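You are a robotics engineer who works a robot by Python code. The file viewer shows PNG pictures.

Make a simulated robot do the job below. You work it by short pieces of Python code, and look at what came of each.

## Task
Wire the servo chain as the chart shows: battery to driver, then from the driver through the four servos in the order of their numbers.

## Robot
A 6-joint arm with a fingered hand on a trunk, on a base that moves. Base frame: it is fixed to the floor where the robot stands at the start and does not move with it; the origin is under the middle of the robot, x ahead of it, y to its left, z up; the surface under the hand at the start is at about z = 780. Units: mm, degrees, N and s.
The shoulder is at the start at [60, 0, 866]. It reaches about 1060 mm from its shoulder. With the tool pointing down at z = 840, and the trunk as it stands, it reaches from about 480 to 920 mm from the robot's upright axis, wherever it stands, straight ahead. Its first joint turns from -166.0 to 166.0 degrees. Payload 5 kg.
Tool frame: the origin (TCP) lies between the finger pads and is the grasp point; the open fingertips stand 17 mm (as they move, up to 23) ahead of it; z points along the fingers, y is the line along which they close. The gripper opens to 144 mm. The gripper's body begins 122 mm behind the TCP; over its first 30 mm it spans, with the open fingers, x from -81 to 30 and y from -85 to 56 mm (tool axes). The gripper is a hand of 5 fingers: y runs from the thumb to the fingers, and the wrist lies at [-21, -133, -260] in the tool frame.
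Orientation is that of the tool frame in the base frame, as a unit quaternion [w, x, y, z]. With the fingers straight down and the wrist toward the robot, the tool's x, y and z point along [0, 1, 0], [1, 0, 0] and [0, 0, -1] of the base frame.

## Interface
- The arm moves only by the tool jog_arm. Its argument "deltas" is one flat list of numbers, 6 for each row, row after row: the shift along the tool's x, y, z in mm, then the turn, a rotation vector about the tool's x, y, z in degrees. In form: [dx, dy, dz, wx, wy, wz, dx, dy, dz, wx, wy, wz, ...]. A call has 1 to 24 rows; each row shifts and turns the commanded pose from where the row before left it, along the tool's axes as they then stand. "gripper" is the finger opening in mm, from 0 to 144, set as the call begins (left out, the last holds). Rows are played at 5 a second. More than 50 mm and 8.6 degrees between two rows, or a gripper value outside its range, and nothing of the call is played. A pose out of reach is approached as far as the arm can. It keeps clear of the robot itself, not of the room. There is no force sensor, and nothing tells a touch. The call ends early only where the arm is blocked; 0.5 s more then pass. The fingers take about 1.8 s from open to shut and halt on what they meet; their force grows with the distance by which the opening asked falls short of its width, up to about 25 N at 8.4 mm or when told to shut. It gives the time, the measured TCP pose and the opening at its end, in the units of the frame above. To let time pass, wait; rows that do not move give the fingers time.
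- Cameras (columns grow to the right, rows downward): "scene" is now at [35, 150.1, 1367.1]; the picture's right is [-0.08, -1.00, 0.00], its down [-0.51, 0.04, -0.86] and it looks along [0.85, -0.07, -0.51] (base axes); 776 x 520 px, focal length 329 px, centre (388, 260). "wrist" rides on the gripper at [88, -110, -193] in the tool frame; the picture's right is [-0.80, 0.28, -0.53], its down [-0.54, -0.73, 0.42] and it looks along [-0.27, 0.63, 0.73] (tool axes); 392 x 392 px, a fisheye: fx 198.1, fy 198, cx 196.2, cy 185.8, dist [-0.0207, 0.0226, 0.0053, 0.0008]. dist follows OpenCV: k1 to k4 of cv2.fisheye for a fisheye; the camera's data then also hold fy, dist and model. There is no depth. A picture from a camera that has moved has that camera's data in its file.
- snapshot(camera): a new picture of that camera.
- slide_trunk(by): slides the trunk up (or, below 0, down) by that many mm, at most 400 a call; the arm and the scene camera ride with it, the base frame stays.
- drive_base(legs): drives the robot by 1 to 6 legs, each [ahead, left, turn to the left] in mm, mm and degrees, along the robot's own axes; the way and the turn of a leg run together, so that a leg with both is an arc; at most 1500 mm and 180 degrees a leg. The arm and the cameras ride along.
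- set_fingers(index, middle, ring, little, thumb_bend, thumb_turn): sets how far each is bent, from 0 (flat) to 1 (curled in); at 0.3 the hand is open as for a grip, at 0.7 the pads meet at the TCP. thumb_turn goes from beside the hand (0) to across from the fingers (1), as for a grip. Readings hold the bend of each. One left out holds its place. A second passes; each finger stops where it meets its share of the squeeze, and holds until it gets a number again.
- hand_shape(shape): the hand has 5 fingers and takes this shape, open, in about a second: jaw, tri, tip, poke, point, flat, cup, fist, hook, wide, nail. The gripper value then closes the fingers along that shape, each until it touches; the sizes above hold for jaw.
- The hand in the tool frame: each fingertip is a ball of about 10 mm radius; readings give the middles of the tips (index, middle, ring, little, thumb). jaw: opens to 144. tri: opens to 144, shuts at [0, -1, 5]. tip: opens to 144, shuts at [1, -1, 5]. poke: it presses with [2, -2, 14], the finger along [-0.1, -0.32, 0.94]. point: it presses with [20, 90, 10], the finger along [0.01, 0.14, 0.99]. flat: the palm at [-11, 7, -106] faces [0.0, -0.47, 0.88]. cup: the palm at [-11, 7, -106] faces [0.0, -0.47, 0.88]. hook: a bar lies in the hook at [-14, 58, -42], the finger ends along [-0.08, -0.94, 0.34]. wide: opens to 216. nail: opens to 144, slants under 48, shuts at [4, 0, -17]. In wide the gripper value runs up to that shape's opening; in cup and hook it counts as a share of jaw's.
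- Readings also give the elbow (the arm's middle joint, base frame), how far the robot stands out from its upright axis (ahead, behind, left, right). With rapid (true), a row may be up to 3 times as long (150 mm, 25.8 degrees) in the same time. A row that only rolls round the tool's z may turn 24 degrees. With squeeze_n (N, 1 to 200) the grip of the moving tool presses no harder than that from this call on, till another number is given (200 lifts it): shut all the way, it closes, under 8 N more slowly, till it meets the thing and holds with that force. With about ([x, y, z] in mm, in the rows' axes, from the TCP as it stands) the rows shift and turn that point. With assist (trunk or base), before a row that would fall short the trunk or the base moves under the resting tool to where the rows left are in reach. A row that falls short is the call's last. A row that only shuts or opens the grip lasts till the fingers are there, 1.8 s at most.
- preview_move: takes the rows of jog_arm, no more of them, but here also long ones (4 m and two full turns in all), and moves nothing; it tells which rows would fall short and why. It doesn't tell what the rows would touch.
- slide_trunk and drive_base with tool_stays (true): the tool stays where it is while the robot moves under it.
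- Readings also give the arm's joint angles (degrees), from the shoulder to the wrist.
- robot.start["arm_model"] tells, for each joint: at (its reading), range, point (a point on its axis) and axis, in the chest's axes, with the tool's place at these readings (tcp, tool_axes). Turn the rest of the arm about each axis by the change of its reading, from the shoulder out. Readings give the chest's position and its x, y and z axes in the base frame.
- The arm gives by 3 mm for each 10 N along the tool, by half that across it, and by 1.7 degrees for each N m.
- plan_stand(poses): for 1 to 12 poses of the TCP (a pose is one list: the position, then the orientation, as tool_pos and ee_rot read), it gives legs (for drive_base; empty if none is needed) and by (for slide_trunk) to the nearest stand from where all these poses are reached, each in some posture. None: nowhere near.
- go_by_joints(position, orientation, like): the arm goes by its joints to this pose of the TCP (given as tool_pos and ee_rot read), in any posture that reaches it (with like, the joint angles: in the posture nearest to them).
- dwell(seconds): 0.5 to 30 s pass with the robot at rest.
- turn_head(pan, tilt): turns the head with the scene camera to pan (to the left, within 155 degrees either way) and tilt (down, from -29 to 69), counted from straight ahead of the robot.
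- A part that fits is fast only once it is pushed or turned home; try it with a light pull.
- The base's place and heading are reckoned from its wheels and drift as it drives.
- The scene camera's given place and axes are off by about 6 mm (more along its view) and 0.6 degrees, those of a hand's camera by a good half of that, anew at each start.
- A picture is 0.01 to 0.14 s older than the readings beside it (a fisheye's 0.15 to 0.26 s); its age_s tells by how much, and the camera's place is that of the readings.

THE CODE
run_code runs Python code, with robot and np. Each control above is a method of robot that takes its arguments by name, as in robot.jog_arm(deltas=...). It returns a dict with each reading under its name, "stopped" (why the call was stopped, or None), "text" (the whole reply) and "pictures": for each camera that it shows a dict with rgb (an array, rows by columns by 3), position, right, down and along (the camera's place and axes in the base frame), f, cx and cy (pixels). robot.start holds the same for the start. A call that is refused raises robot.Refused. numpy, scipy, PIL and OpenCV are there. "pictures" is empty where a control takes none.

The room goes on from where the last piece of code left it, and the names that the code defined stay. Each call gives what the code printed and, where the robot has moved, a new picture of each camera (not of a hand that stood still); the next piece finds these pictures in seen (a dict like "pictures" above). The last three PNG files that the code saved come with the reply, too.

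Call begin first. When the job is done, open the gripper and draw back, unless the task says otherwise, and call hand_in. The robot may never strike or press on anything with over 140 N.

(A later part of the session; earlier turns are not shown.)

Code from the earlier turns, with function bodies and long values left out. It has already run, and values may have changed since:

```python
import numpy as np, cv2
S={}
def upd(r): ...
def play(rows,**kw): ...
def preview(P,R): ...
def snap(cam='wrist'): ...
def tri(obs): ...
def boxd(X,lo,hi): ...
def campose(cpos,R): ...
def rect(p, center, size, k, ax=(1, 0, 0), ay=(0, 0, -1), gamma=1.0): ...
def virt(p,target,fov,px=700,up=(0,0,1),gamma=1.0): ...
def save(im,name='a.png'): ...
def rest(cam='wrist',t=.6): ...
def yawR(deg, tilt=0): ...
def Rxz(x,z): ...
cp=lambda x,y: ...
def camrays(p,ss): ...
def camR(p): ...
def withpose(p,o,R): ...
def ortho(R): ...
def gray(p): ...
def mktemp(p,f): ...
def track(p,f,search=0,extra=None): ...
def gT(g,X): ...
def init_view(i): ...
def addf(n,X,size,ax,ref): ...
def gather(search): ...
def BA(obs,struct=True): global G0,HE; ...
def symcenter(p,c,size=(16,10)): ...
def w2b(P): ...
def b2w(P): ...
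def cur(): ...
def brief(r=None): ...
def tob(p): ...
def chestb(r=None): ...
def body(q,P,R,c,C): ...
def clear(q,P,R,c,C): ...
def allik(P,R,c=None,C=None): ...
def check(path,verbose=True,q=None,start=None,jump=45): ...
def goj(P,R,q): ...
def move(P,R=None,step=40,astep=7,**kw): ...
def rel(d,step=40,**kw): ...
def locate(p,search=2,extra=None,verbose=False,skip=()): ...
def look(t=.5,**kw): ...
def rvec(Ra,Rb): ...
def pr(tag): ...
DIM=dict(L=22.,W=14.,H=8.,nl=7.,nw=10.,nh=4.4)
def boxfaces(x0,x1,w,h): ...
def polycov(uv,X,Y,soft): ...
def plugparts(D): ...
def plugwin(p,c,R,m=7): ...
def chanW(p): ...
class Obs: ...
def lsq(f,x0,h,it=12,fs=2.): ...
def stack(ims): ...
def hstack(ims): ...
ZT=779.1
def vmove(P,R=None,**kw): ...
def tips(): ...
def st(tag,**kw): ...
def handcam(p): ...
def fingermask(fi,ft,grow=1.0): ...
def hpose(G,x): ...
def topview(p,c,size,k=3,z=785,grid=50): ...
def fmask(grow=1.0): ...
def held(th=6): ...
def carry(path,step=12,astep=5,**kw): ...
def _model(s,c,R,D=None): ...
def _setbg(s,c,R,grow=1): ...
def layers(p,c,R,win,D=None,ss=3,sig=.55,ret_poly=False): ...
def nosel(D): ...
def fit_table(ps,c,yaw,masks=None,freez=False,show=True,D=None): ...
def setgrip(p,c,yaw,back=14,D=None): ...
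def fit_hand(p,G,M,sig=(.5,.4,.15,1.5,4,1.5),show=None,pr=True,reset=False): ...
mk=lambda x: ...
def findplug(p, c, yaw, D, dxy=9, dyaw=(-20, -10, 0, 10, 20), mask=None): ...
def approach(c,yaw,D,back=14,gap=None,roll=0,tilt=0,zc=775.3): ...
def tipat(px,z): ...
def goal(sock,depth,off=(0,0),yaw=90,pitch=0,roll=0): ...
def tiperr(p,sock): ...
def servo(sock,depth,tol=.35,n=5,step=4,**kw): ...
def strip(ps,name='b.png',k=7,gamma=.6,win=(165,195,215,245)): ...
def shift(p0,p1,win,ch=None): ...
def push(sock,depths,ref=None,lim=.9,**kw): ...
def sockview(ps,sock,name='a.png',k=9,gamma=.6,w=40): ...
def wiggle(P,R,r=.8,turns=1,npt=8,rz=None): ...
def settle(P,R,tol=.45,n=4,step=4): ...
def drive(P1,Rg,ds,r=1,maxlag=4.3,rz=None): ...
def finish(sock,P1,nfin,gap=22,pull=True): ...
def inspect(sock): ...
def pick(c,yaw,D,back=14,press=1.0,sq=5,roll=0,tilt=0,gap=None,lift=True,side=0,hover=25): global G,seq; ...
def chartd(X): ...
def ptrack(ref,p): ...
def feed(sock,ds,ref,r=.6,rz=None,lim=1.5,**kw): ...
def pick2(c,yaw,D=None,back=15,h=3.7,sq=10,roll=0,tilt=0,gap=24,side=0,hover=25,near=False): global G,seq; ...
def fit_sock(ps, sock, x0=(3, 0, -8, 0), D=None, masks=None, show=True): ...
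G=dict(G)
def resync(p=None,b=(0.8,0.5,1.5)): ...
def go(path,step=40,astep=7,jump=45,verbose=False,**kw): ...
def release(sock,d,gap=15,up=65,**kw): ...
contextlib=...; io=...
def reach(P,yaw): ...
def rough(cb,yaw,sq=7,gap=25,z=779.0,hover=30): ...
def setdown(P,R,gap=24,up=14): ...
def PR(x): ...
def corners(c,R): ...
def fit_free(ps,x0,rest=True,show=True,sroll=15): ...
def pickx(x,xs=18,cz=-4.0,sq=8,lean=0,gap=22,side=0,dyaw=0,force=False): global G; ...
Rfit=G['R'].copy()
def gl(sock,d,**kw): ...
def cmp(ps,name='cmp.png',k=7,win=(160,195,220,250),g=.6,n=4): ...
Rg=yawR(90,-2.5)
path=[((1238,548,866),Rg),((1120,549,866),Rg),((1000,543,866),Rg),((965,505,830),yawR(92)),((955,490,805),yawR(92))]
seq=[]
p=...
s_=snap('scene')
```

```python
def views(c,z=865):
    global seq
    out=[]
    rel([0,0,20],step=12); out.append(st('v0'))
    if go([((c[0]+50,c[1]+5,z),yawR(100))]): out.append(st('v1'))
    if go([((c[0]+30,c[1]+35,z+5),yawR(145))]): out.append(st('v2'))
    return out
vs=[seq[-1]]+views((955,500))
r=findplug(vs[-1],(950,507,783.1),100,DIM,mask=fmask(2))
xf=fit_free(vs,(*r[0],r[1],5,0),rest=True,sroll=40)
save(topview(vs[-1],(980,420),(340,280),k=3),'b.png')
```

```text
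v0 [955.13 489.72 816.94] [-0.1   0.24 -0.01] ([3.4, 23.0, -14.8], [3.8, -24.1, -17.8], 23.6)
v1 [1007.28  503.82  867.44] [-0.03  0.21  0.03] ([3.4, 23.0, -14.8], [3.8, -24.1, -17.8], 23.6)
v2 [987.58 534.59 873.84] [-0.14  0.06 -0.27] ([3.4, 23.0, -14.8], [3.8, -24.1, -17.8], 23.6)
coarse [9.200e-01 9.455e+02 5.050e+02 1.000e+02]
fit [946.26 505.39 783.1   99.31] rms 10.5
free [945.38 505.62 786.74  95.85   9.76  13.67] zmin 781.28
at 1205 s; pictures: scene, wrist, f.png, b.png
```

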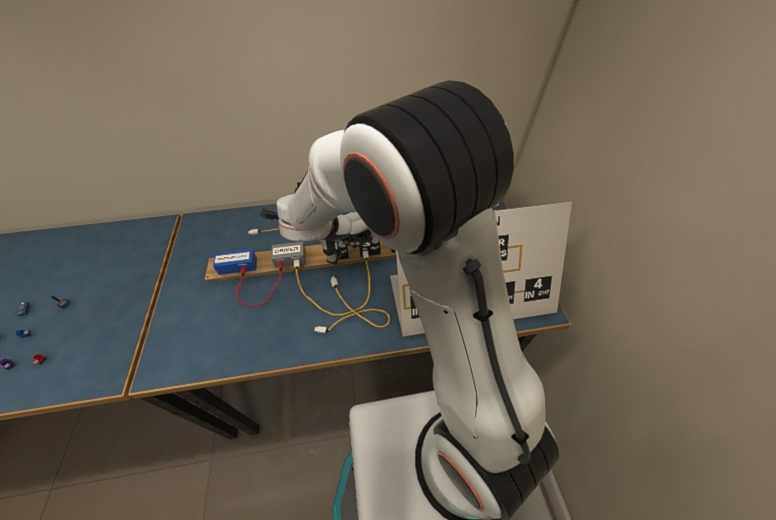

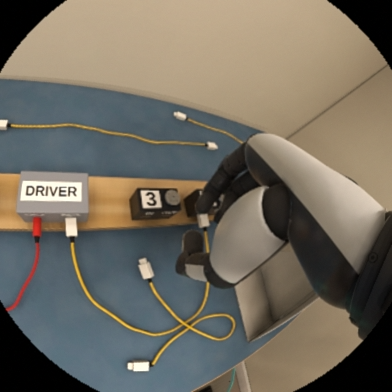

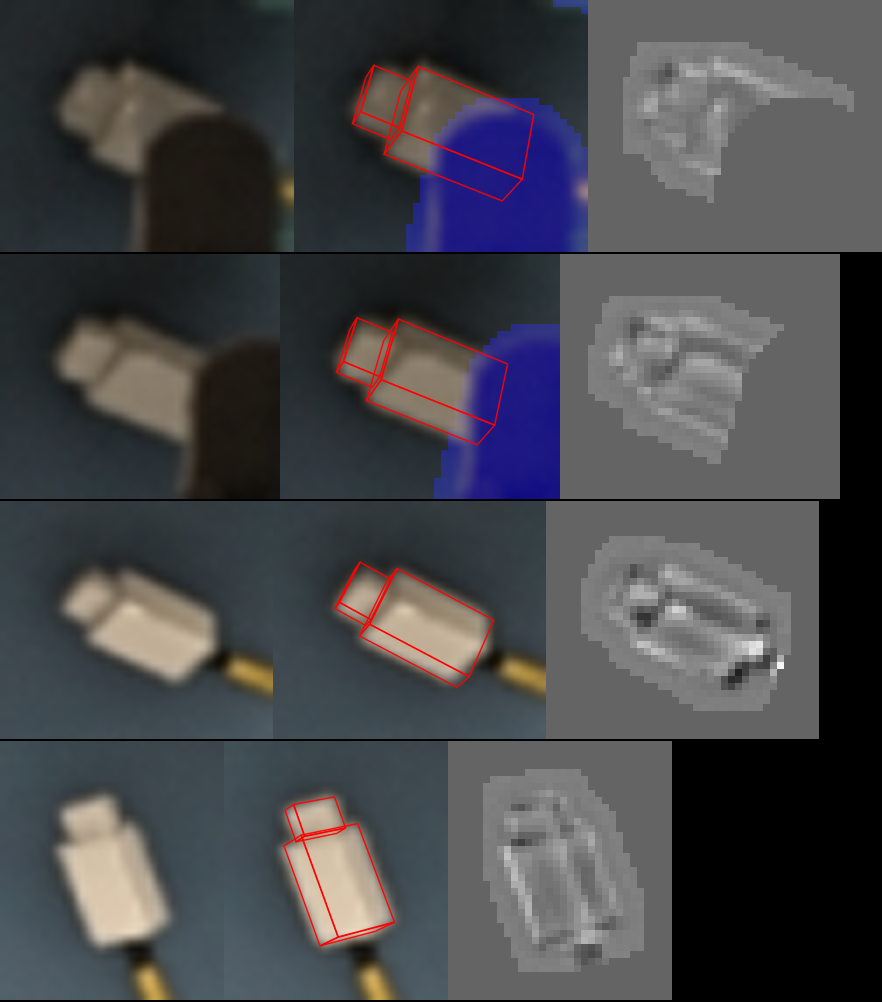

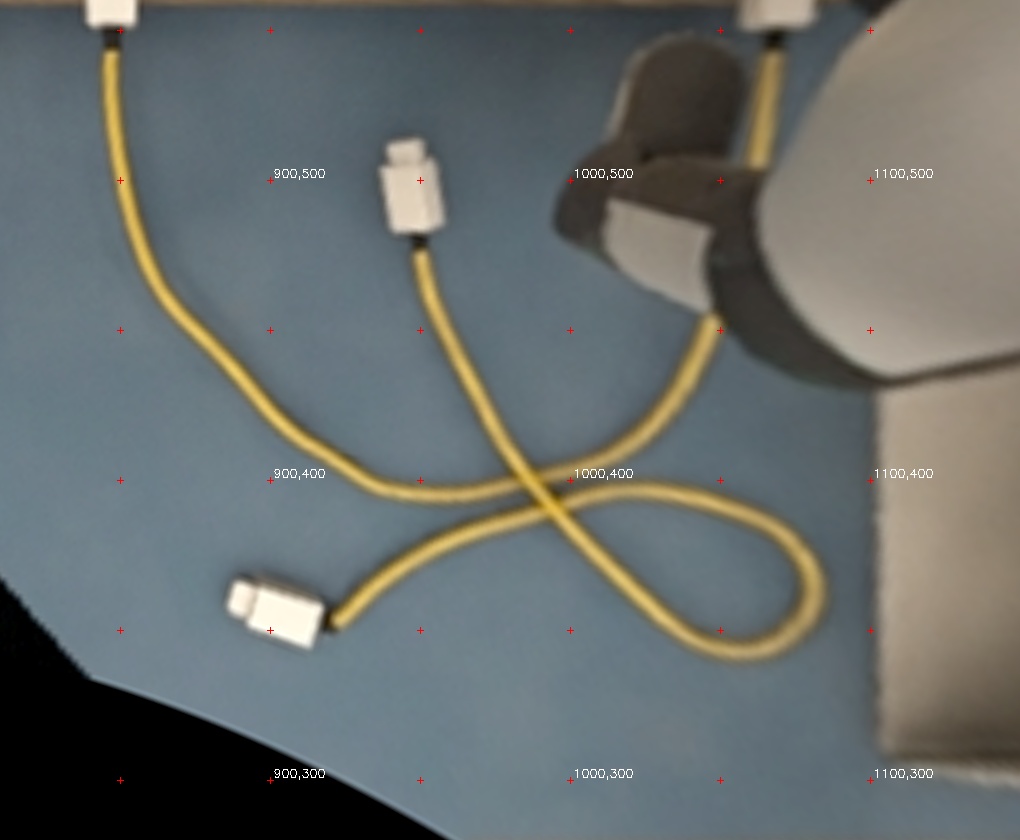

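```python
def fit_multi(ps,c,yaw,rolls=(-60,-30,0,30,60),pitches=(0,10)):
    best=None; ms=[fmask(2)]*len(ps)
    for ro in rolls:
        for pi in pitches:
            x=np.array([c[0],c[1],0,yaw,pi,ro],float); x[2]=ZT-corners(*PR(x))[:,2].min()
            with contextlib.redirect_stdout(io.StringIO()):
                x=fit_free(ps,x,rest=True,show=False,sroll=200)
            O=[Obs(p,*PR(x),m,DIM) for p,m in zip(ps,ms)]
            e=np.mean([np.sqrt(np.mean(o.res(*PR(x))**2))/(o.con+10) for o in O])
            print(ro,pi,x.round(1),round(e,4))
            if best is None or e<best[0]: best=(e,x)
    return fit_free(ps,best[1],sroll=200)
xH=fit_multi(vs[1:],(946,505),97,rolls=(-60,-35,50),pitches=(5,))
r=findplug(vs[-1],(893,360,783.1),165,DIM,mask=fmask(2))
```

```text
-60 5 [944.3 505.7 789.2 101.1  -5.9 -50.3] 0.0486
-35 5 [944.3 505.7 789.2 101.1  -5.8 -50.3] 0.0486
50 5 [945.7 505.4 785.5  98.1   2.3  16.6] 0.0708
free [944.35 505.73 789.17 101.09  -5.82 -50.28] zmin 779.04
coarse [  0.95 894.5  359.   155.  ]
fit [894.08 358.88 783.1  161.68] rms 8.5
at 1205 s; pictures: f.png
```

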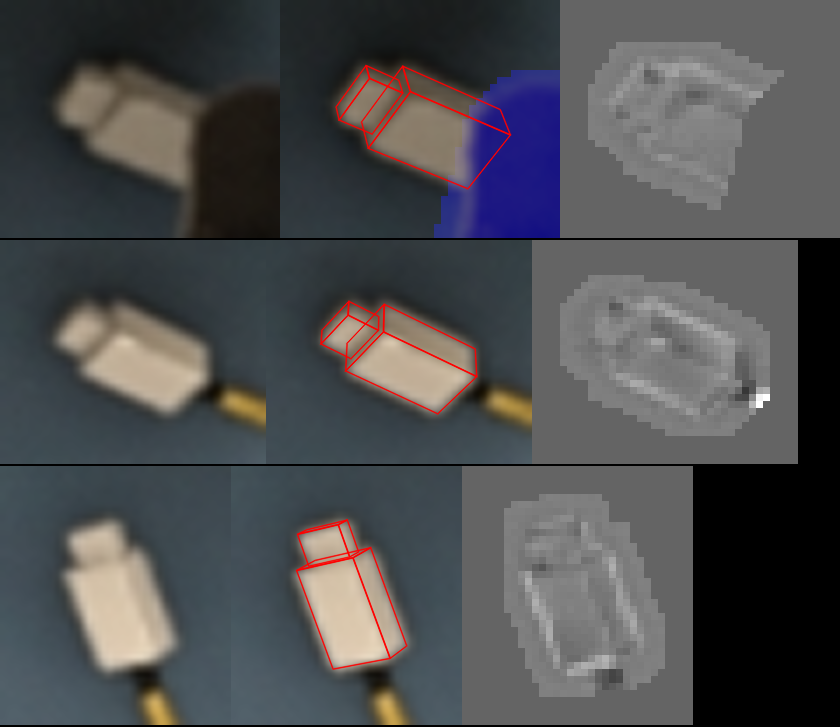

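```python
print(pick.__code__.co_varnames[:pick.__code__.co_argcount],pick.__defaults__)
cF,yF=r
seq=[]
if go([((920,400,860),yawR(160)),((912,360,825),yawR(yF))]):
    p=st('h'); S['bias']=p['Pv']-S['cmd'][0]
    xF=fit_free([vs[-1],p],(*cF,yF,0,0),rest=True,sroll=60)
```

```text
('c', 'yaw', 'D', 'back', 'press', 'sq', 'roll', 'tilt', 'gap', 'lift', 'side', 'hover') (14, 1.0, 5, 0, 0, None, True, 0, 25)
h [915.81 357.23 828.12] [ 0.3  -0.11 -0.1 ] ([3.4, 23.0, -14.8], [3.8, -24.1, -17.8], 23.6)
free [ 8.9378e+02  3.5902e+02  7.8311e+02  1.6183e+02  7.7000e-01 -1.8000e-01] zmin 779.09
at 1207 s; pictures: scene, wrist, f.png
```

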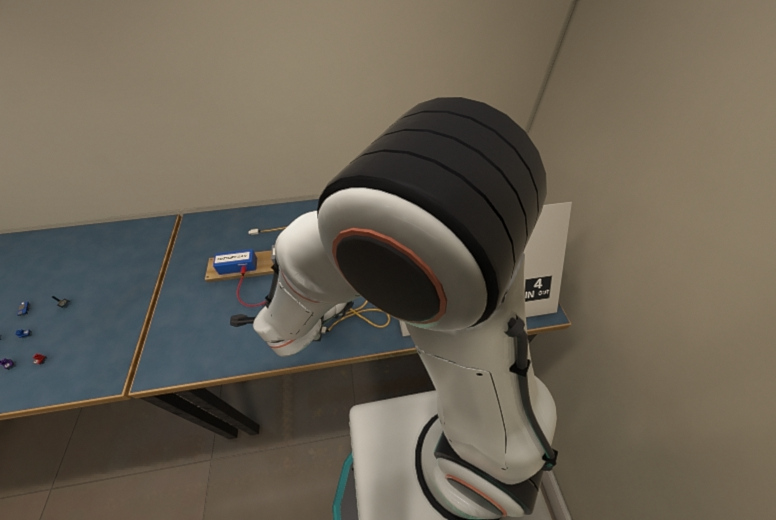

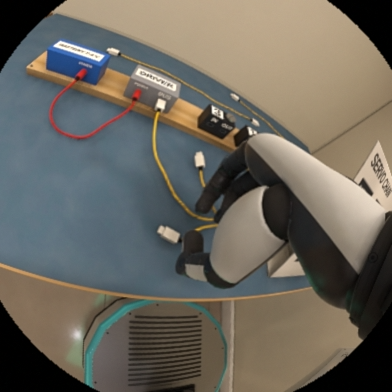

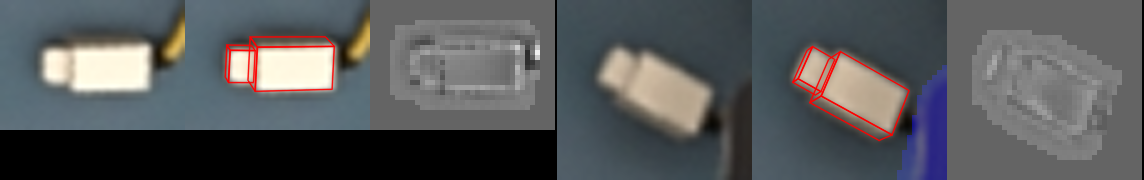

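```python
def quiet(f,*a,**k):
    with contextlib.redirect_stdout(io.StringIO()): return f(*a,**k)
def gtest(x,cz,sq,xs=18,n=10,**kw):
    global seq
    seq=[]
    ok=quiet(pickx,x,xs=xs,cz=cz,sq=sq,**kw)
    print('cz',cz,'sq',sq,'held',ok,'c',G['c'].round(2),'x',G['x'].round(1),'px',G['px'].round(2),tips())
    ps=[seq[-3],seq[-1]]
    rel([0,0,18],step=5)
    rng=np.random.default_rng(1)
    P0,R0=S['cmd']
    for i in range(n):
        d=rng.normal(0,1.5,3) if i%4!=3 else np.array([rng.normal(0,15),rng.normal(0,10),15])
        move(P0+d,R0,step=2 if i%4!=3 else 10)
        p=look(); quiet(fit_hand,p,G,G['M'],sig=(1,1,.7,4,6,4))
        print('  ',(G['px']-G['px0']).round(2),G['x'].round(1),tips())
        if i in (n//2,n-1): ps.append(p)
        if not held(2): print('LOST'); break
    return ps
ps=gtest(xF,-5.5,10)
cmp(ps)
```

```text
cz -5.5 sq 10 held True c [18.3  -1.14 -5.53] x [-0.   0.3  0.1  0.3  1.9  0.3] px [179.57 216.62] ([5.1, 12.7, -15.8], [3.2, -17.1, -17.1], 8.6)
   [0.02 0.01] [ 0.5  1.   0.9  0.7 -0.4  1. ] ([5.1, 12.7, -15.8], [3.2, -17.1, -17.1], 8.6)
   [-0.17  0.33] [0.3 0.9 0.6 0.5 0.6 1.7] ([3.2, 13.1, -15.8], [3.2, -17.1, -17.1], 7.1)
   [-0.17  0.33] [0.3 0.9 0.6 0.5 0.6 1.7] ([3.2, 13.1, -15.8], [3.2, -17.1, -17.1], 7.1)
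   [-0.18  0.34] [0.3 0.8 0.6 0.4 1.1 1.4] ([3.2, 13.1, -15.8], [3.2, -17.1, -17.1], 7.0)
   [-0.18  0.55] [ 0.5  1.3  0.8  1.1 -0.8  2.3] ([4.6, 12.9, -16.2], [3.2, -17.1, -17.1], 6.9)
   [-0.17  0.54] [ 0.5  1.3  0.8  1.1 -0.8  2.3] ([4.6, 12.9, -16.2], [3.2, -17.1, -17.1], 6.9)
   [-0.11  0.56] [ 0.5  1.3  0.8  1.  -1.1  2.3] ([4.6, 12.9, -16.2], [3.2, -17.1, -17.1], 6.9)
   [-0.23  0.5 ] [ 0.4  1.1  0.5  0.9 -0.3  2. ] ([4.6, 12.9, -16.2], [3.2, -17.1, -17.1], 6.9)
   [-0.11  0.59] [ 0.6  1.5  1.1  0.7 -1.5  2.5] ([4.6, 12.9, -16.2], [3.2, -17.1, -17.1], 6.9)
   [-0.11  0.51] [ 0.5  1.4  0.8  1.2 -1.7  2.2] ([4.6, 12.9, -16.2], [3.2, -17.1, -17.1], 6.9)
at 1233 s; pictures: scene, wrist, cmp.png
```

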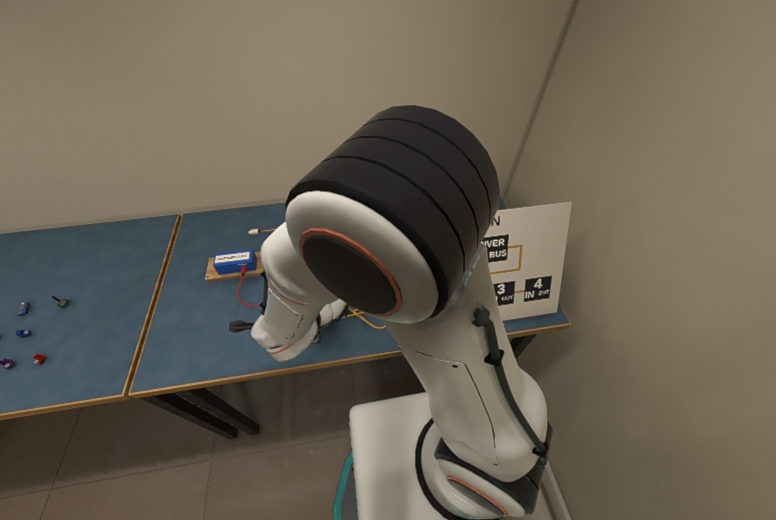

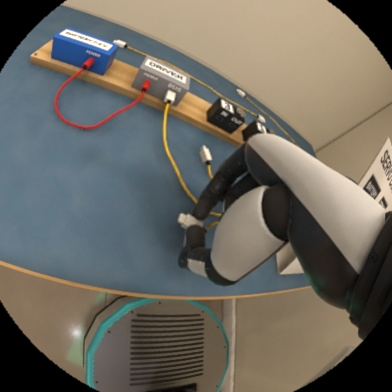

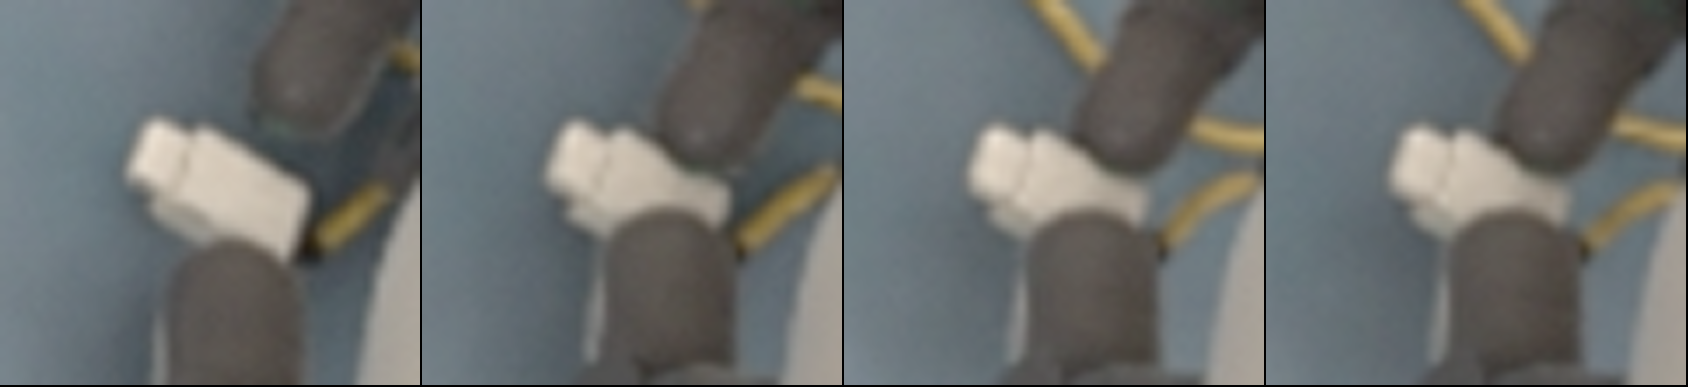

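```python
P0,R0=S['cmd']; ps=[]
rng=np.random.default_rng(2)
for sq in [13,16,19,22]:
    play([[0]*6],gripper=0,squeeze_n=sq)
    for i in range(2):
        move(P0+rng.normal(0,1.5,3),R0,step=2)
        p=look(); quiet(fit_hand,p,G,G['M'],sig=(1,1,.7,4,6,4))
        print(sq,(G['px']-G['px0']).round(2),G['x'].round(1),tips())
    ps.append(p)
    if abs(G['x'][5])>8: break
cmp(ps)
```

```text
13 [-0.21  0.4 ] [ 0.9  1.8  1.3  0.6 -2.1  2. ] ([4.6, 12.9, -16.2], [3.2, -17.1, -17.1], 6.7)
13 [-0.19  0.43] [ 1.   1.9  1.4  0.8 -2.5  2.2] ([4.6, 12.9, -16.2], [3.2, -17.1, -17.1], 6.7)
16 [-1.11  1.3 ] [ 1.   1.7  0.2  1.  -0.7  4.1] ([5.9, 11.6, -15.4], [2.8, -15.3, -17.5], 5.5)
16 [-1.1   1.28] [ 1.   1.7  0.2  1.5 -0.7  4. ] ([5.9, 11.6, -15.4], [2.8, -15.3, -17.5], 5.5)
19 [-0.13 -0.15] [ 0.9  1.8  0.2 -1.2 -3.2 -1. ] ([5.2, 11.2, -16.2], [2.3, -17.2, -17.4], 5.7)
19 [-0.14 -0.19] [ 0.9  1.8  0.2 -1.1 -3.  -1.3] ([5.2, 11.2, -16.2], [2.3, -17.2, -17.4], 5.7)
22 [-0.24 -0.09] [ 0.8  1.8  0.1 -1.  -2.4 -1.1] ([4.6, 12.0, -14.8], [2.3, -17.2, -17.4], 4.8)
22 [-0.29 -0.16] [ 0.8  1.7 -0.1 -1.1 -2.1 -1.5] ([4.6, 12.0, -14.8], [2.3, -17.2, -17.4], 4.8)
at 1244 s; pictures: scene, wrist, cmp.png
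```

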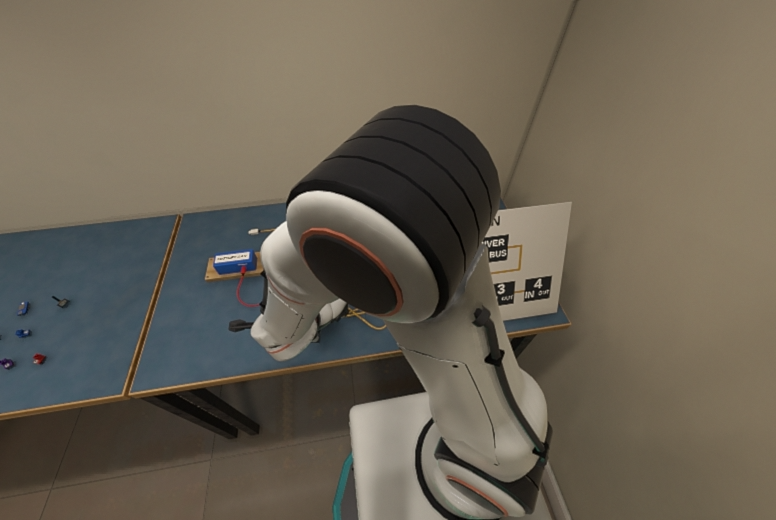

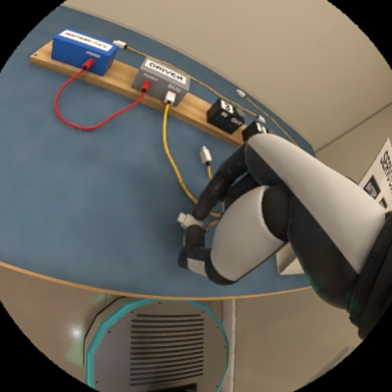

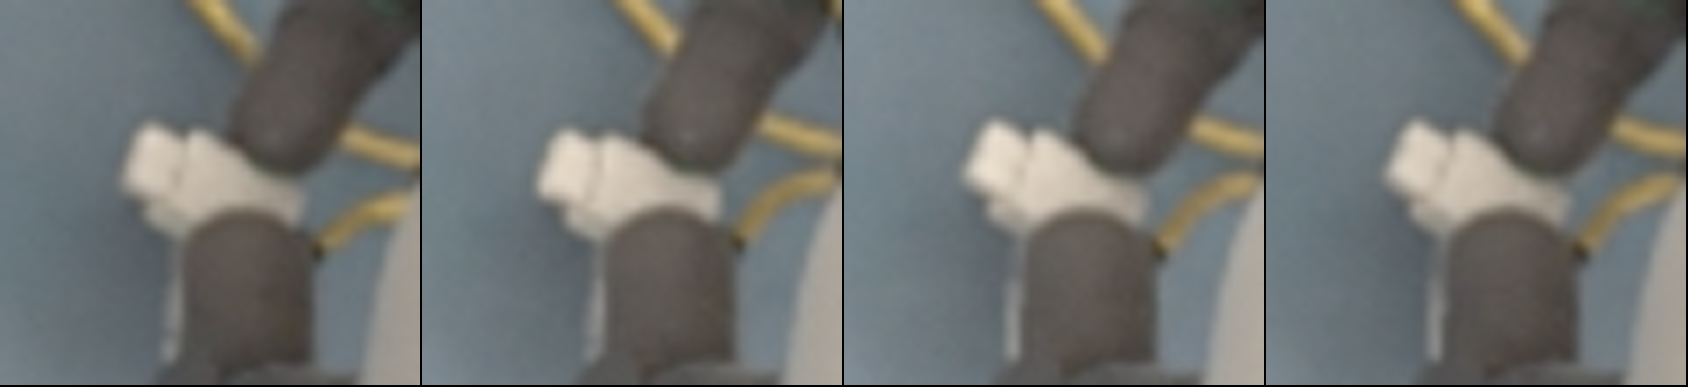

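```python
ps=[]
for sq in [22,10]:
    play([[0]*6],gripper=0,squeeze_n=sq)
    for i in range(6):
        d=rng.normal(0,1.5,3) if i%2 else np.array([rng.normal(0,15),rng.normal(0,10),25])
        move(P0+d,R0,step=15)
        p=look(); quiet(fit_hand,p,G,G['M'],sig=(1,1,.7,4,6,4))
        print(sq,(G['px']-G['px0']).round(2),G['x'].round(1),tips())
        if i in (1,5): ps.append(p)
        if not held(2) or abs(G['x'][5])>8: break
cmp(ps)
```

```text
22 [-0.24 -0.22] [ 1.1  2.  -0.5 -1.4 -5.1 -1.4] ([4.6, 12.0, -14.8], [2.3, -17.2, -17.4], 4.8)
22 [-0.38 -0.07] [ 1.   1.8  0.1 -1.6 -2.5 -0.8] ([4.6, 12.0, -14.8], [3.9, -17.1, -17.3], 4.8)
22 [-0.49  0.68] [ 0.4  1.7 -0.3  0.2 -1.1  0.5] ([4.6, 12.0, -14.8], [3.2, -17.0, -16.9], 4.7)
22 [-0.52  0.79] [ 0.6  1.7 -0.  -0.3 -2.   2. ] ([4.6, 12.0, -14.8], [3.2, -17.0, -16.9], 4.7)
22 [-0.48  0.74] [ 0.4  1.9 -0.2 -0.3 -1.1  0.3] ([4.6, 12.0, -14.8], [2.9, -15.2, -17.9], 4.7)
22 [-0.54  0.83] [ 0.7  1.9  0.4  0.1 -1.5  1.9] ([4.6, 12.0, -14.8], [2.9, -15.2, -17.9], 4.7)
10 [-0.43  0.84] [ 0.3  1.7 -0.3  0.7 -1.   0.9] ([4.9, 12.9, -15.3], [3.3, -17.3, -16.1], 5.5)
10 [-1.21  1.99] [ 0.4  1.9 -0.1 -0.9  1.6  3.9] ([3.8, 11.9, -15.0], [3.3, -17.3, -16.1], 5.6)
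10 [-1.11  1.99] [ 0.2  1.9 -1.2 -1.3 -0.8  3.6] ([3.8, 11.9, -15.0], [3.3, -17.3, -16.1], 5.6)
10 [-1.1   2.05] [ 0.5  2.1  0.2 -0.9  0.6  4.4] ([3.8, 11.9, -15.0], [3.3, -17.3, -16.1], 5.6)
10 [-1.3   1.77] [ 0.4  1.6 -0.9 -0.7  1.   3.5] ([3.8, 11.9, -15.0], [3.3, -17.3, -16.1], 5.6)
10 [-1.16  2.  ] [ 0.4  1.9 -0.2 -1.3  1.   4.2] ([3.8, 11.9, -15.0], [3.3, -17.3, -16.1], 5.6)
at 1263 s; pictures: scene, wrist, cmp.png
```

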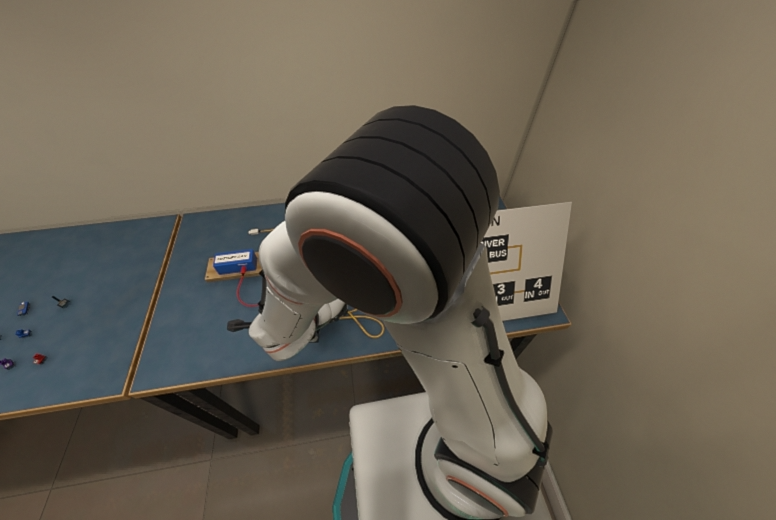

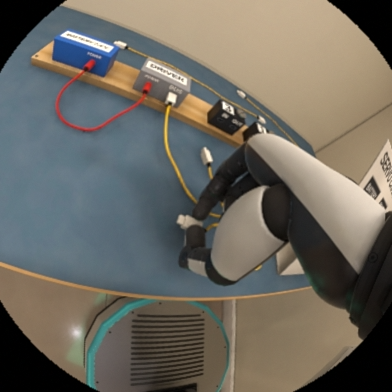

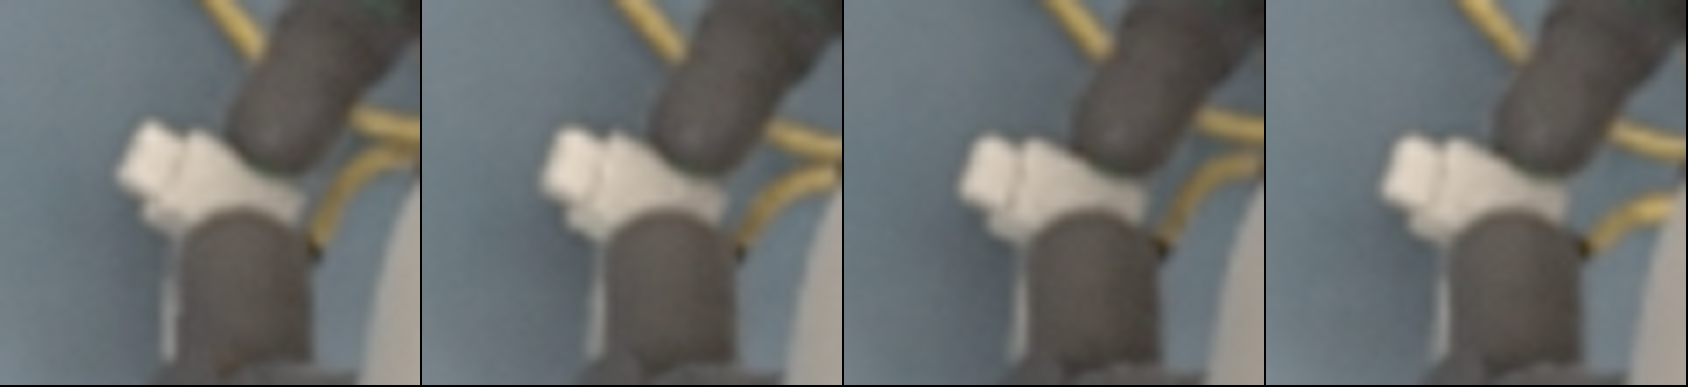

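```python
seq=[]
Pn=np.array([905,352,778.8]); 
p=setdown(Pn,yawR(162))
r=findplug(p,(888,359,783.1),165,DIM,mask=fmask(2)); print(r)
res=pick(r[0],r[1],DIM,back=12,press=0.7,sq=6)
print(res); brief()
G['px0']=G['px'].copy()
rel([0,0,15],step=5)
P0,R0=S['cmd']; ps=[seq[-1]]
for i in range(6):
    d=rng.normal(0,1.5,3) if i%2 else np.array([rng.normal(0,15),rng.normal(0,10),25])
    move(P0+d,R0,step=15)
    p=look(); quiet(fit_hand,p,G,G['M'],sig=(1,1,.7,4,6,4))
    print((G['px']-G['px0']).round(2),G['x'].round(1),tips())
    if i in (1,3,5): ps.append(p)
cmp(ps)
```

```text
pre [905.04 353.75 786.76] [ 0.16  0.17 -0.38] ([5.2, 12.5, -15.9], [3.8, -16.8, -17.0], 5.8)
open [904.37 351.84 792.38] [ 0.16  0.17 -0.4 ] ([4.4, 21.4, -15.8], [3.2, -23.3, -18.0], 24.0)
coarse [8.800e-01 8.855e+02 3.570e+02 1.650e+02]
fit [886.58 356.47 783.1  161.89] rms 4.8
(array([886.57508121, 356.46947897, 783.10037828]), np.float64(161.8922939593911))
pre [903.69 351.84 787.02] [ 0.15  0.16 -0.28] ([2.5, 23.6, -15.3], [3.2, -23.3, -18.0], 24.1)
fit [886.77 356.4  783.1  161.79] rms 4.6
down [903.06 351.99 774.52] [ 0.31  0.18 -0.31] ([3.9, 22.9, -17.2], [3.2, -23.3, -18.0], 25.6)
fit [886.43 356.43 783.1  161.81] rms 5.3
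shut [903.24 352.57 774.04] [ 0.21  0.21 -0.23] ([4.9, 15.4, -16.9], [2.9, -15.1, -19.4], 12.0)
fit [886.73 358.16 783.1  163.61] rms 6.2
grip [17.47  0.11 -8.99] yaw in hand -2.1
  hand [ 0.22  0.09  0.03 -2.26  3.14 -1.29] tip [24.45  0.36 -7.96] px [182.03 214.76] [187.31 217.7 ] rms 5.5 con 132
up [903.57 351.87 777.51] [ 0.1   0.17 -0.14] ([4.9, 15.4, -16.9], [3.0, -15.8, -18.2], 11.4)
  hand [ 0.31  0.36  0.06 -1.41  3.47 -0.65] tip [24.5  -0.18 -7.88] px [181.8  215.15] [187.13 218.02] rms 5.4 con 134
up [903.81 352.38 791.93] [ 0.14  0.13 -0.19] ([4.9, 15.4, -16.9], [3.0, -15.8, -18.2], 11.4)
  hand [ 0.38  0.43  0.07 -1.44  3.01 -0.54] tip [24.6  -0.29 -8.03] px [181.76 215.15] [187.07 218.03] rms 6.0 con 143
True
t 1278.9 P [903.5 353.4 792.1] q [-50.6, 20.9, 0.0, 138.3, -92.2, 40.3, 134.5] gap 11.4 stop None
[-0.24  0.19] [ 0.8  0.9  0.9  0.2  5.2 -1.1] ([4.9, 15.4, -16.9], [3.0, -15.8, -18.2], 11.4)
[-0.07 -0.04] [ 0.6  0.7  0.3 -2.1  2.4 -0.4] ([4.9, 15.4, -16.9], [3.0, -15.8, -18.2], 11.4)
[-0.24  0.03] [ 1.   0.6  1.1 -2.3  6.3 -0.3] ([4.9, 15.4, -16.9], [3.0, -15.8, -18.2], 11.4)
[-0.1  -0.03] [ 0.6  0.6  0.2 -1.6  2.6 -0.5] ([4.5, 14.6, -15.7], [3.0, -15.8, -18.2], 9.5)
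[-0.3  -0.43] [ 1.1  0.8  0.4  2.7  0.3 -1.4] ([5.3, 14.3, -15.9], [3.4, -16.5, -17.8], 9.9)
[-0.3  -0.44] [ 1.3  1.1  0.9  2.7  0.4 -1.4] ([5.3, 14.3, -15.9], [3.4, -16.5, -17.8], 9.9)
at 1288 s; pictures: scene, wrist, cmp.png
```

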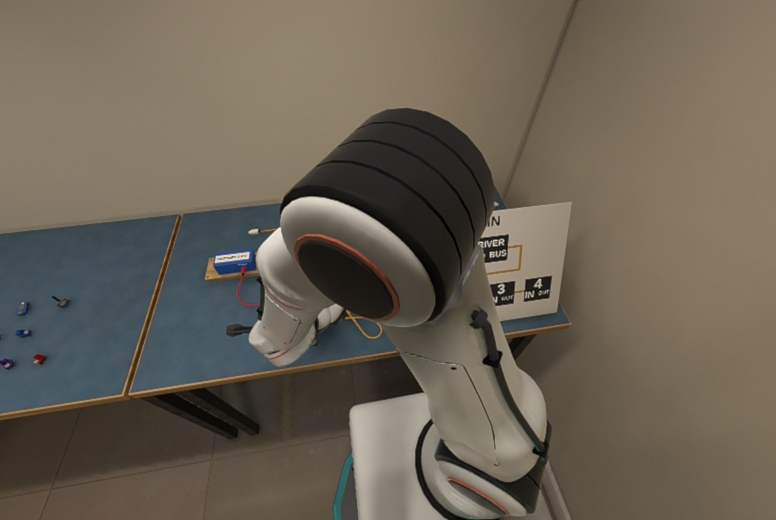

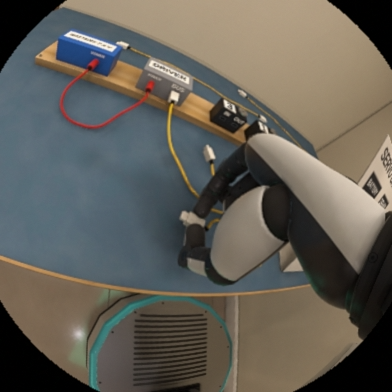

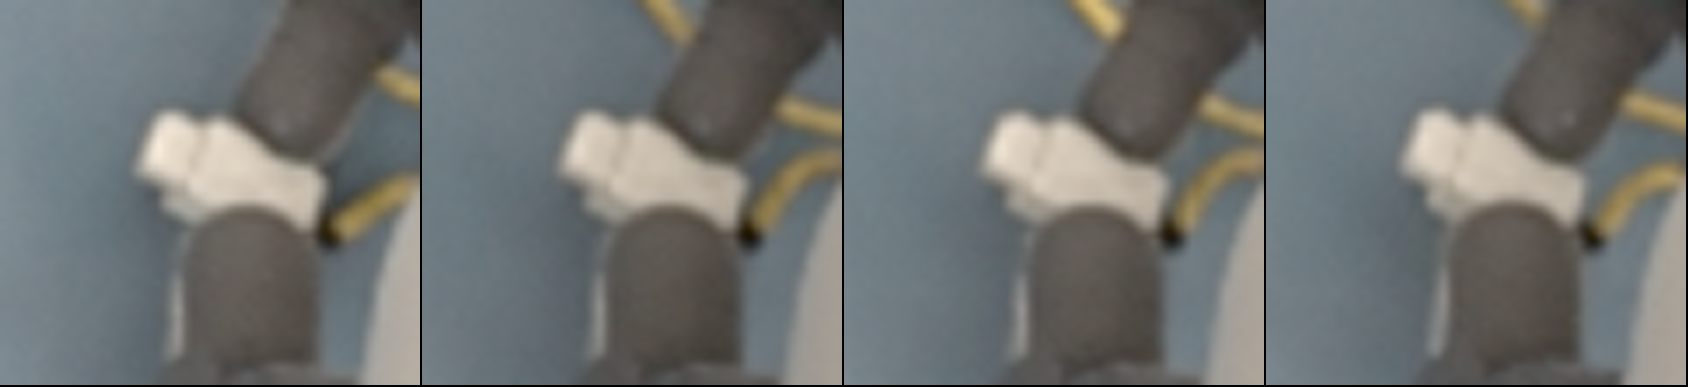

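```python
S['th']=3
lift=[((900,400,900),yawR(160)),((900,440,1080),yawR(158)),((890,450,1255),yawR(150))]
left=[((760,420,1250),yawR(140)),((660,380,1245),yawR(135))]
print(check(lift+left))
if carry(lift,step=12) and carry(left,step=8):
    print(tips())
    upd(robot.dwell(seconds=1.5))
    p=look(); s_=snap('scene'); print(tips())
    save(topview(p,(700,400),(400,300),k=2.9),'a.png')
```

```text
[900. 400. 900.] q [-46.   8. 132. -71.  46. 101.] err 0.0 jump 15
  [ 900.  440. 1080.] q [-42.  -3. 115. -59.  67.  66.] err 0.0 jump 11
  [ 890.  450. 1255.] q [-44.  -0.  88. -66.  99.  45.] err 0.0 jump 8
  [ 760.  420. 1250.] q [-56.  18.  66. -80. 123.  50.] err 0.0 jump 9
  [ 660.  380. 1245.] q [ -64.   37.   38. -100.  150.   35.] err 0.0 jump 17
  {'table': (102, 'knuckles'), 'board': (136, 'knuckles'), 'wall': (348, 'knuckles'), 'rwall': (327, 'upper'), 'chart': (115, 'knuckles')} True
True
([4.8, 13.5, -16.4], [3.1, -15.6, -17.9], 9.0)
([4.8, 13.5, -16.4], [3.1, -15.6, -17.9], 9.0)
at 1308 s; pictures: scene, wrist, a.png
```

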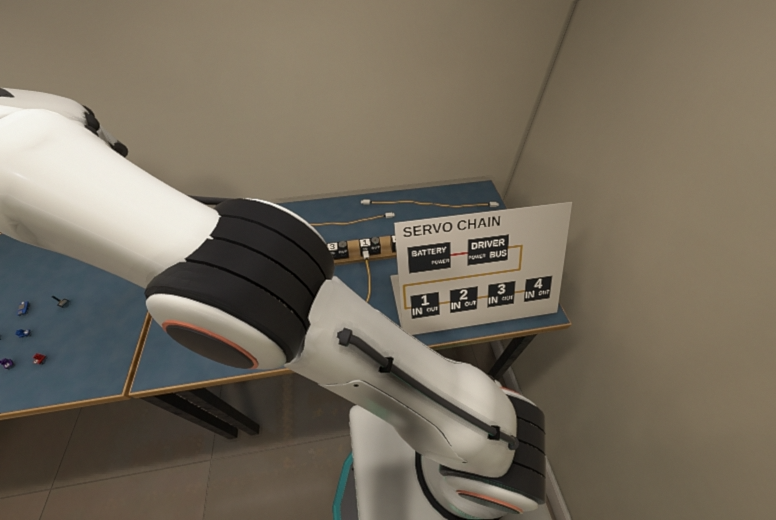

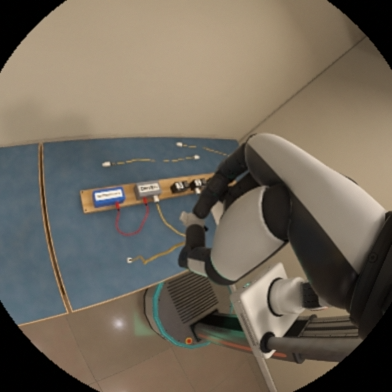

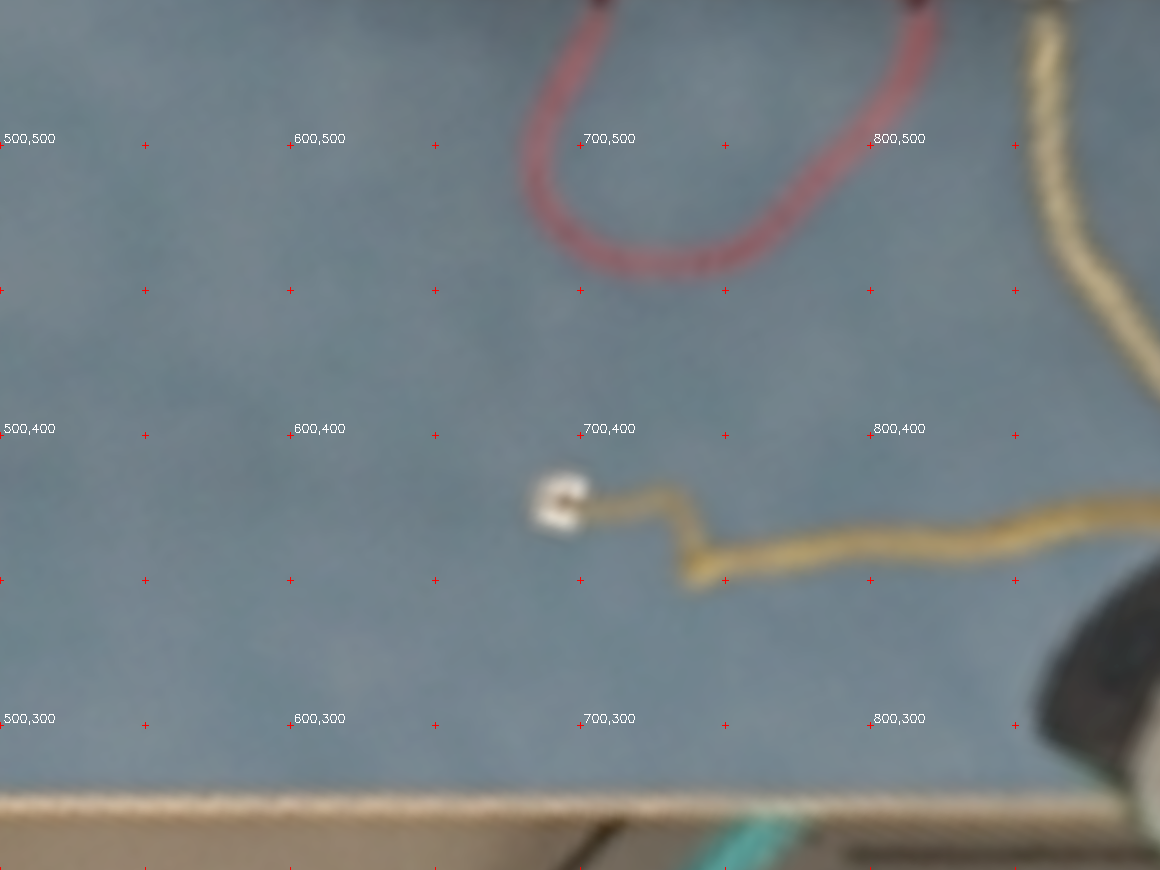

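```python
lay=[((620,345,1232),yawR(142)),((620,345,1195),yawR(140)),((665,385,1155),yawR(132)),((770,385,1080),yawR(115)),((880,350,960),yawR(85)),((965,345,850),yawR(55)),((985,355,805),yawR(48))]
print(check(lay))
seq=[]
if carry(lay[:2],step=6) and carry(lay[2:],step=12,astep=4):
    p=st('low'); S['bias']=p['Pv']-S['cmd'][0]; print(p['nf'])
    s_=snap('scene')
    save(topview(s_,(830,400),(560,280),k=2.2),'a.png')
```

```text
[ 620.  345. 1232.] q [-69.  37.  40. -95. 144.  39.] err 0.0 jump 5
  [ 620.  345. 1195.] q [-69.  36.  48. -87. 136.  50.] err 0.0 jump 11
  [ 665.  385. 1155.] q [-64.  33.  58. -81. 128.  62.] err 0.0 jump 12
  [ 770.  385. 1080.] q [-58.  23.  83. -70. 118.  86.] err 0.0 jump 9
  [880. 350. 960.] q [-50.  22. 103. -54. 106. 118.] err 0.0 jump 8
  [965. 345. 850.] q [-37.  29. 110. -38.  92. 141.] err 0.0 jump 8
  [985. 355. 805.] q [-33.  35. 109. -34.  86. 146.] err 0.0 jump 6
  {'table': (53, 'knuckles'), 'board': (134, 'cam'), 'wall': (338, 'cam'), 'rwall': (330, 'upper'), 'chart': (68, 'knuckles')} True
True
low [983.35 355.75 802.14] [-0.1  -0.03 -0.18] ([4.3, 14.4, -16.1], [3.4, -15.9, -18.6], 8.8)
2
at 1326 s; pictures: scene, wrist, a.png
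```

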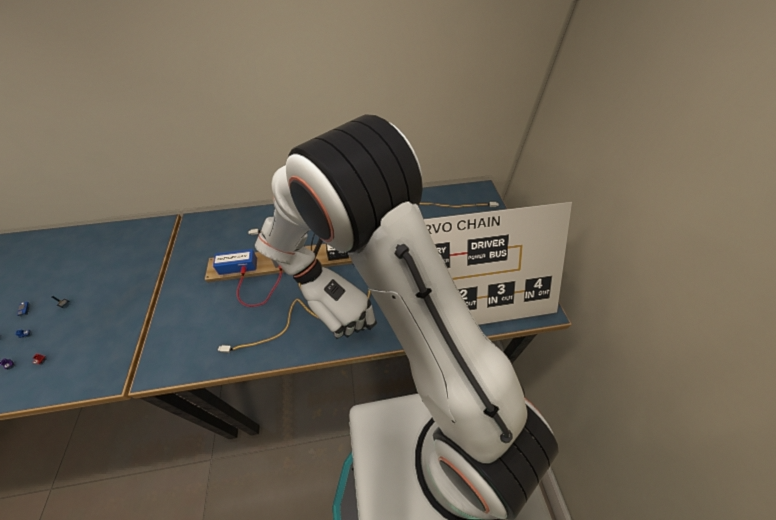

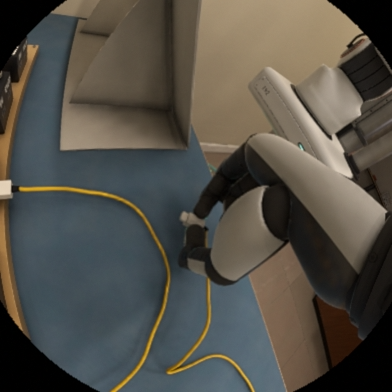

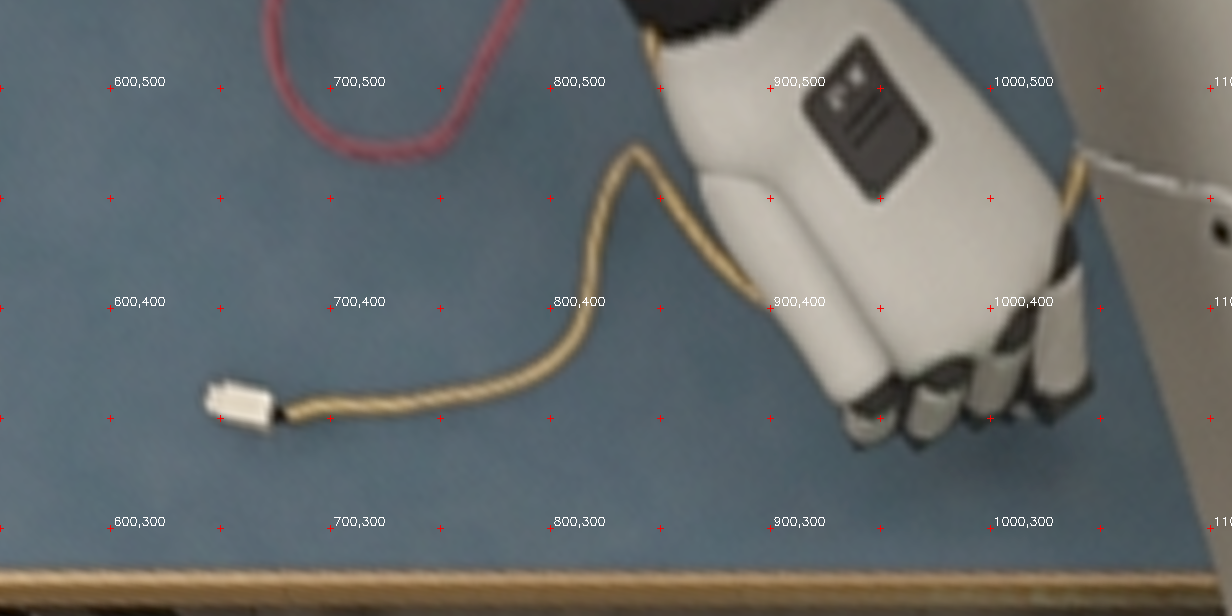

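```python
seq=[]
p=setdown((985,357,775.3),yawR(65),up=16)
vs=[p]
rel([0,0,20],step=12); vs.append(st('v0'))
if go([((985,420,865),yawR(95))]): vs.append(st('v1'))
if go([((985,400,870),yawR(140))]): vs.append(st('v2'))
print([q['nf'] for q in vs])
r=findplug(vs[-1],(992,373,783.1),65,DIM,mask=fmask(2))
xf=fit_free(vs,(*r[0],r[1],2,0),rest=True,sroll=60)
save(topview(vs[-1],(900,400),(400,260),k=2.5),'b.png')
```

```text
pre [984.93 356.64 783.2 ] [-0.2   0.01 -0.43] ([4.3, 14.4, -16.1], [3.4, -15.9, -18.6], 9.5)
open [986.05 355.66 791.71] [-0.17  0.03 -0.45] ([3.5, 22.8, -16.0], [2.9, -23.0, -17.6], 24.3)
v0 [985.57 356.56 811.61] [-0.22 -0.03 -0.44] ([3.5, 22.8, -16.0], [2.9, -23.0, -17.6], 24.4)
v1 [985.85 418.27 866.88] [-0.01  0.15 -0.06] ([3.5, 22.8, -16.0], [2.9, -23.0, -17.6], 24.4)
v2 [986.75 397.22 873.32] [-0.12 -0.12 -0.23] ([3.5, 22.8, -16.0], [2.9, -23.0, -17.6], 24.4)
[5, 6, 6, 11]
coarse [6.300e-01 9.945e+02 3.690e+02 5.500e+01]
fit [997.   365.61 783.1   55.87] rms 14.8
free [996.9  365.52 780.51  69.96  19.6   17.53] zmin 774.92
at 1339 s; pictures: scene, wrist, f.png, b.png
```

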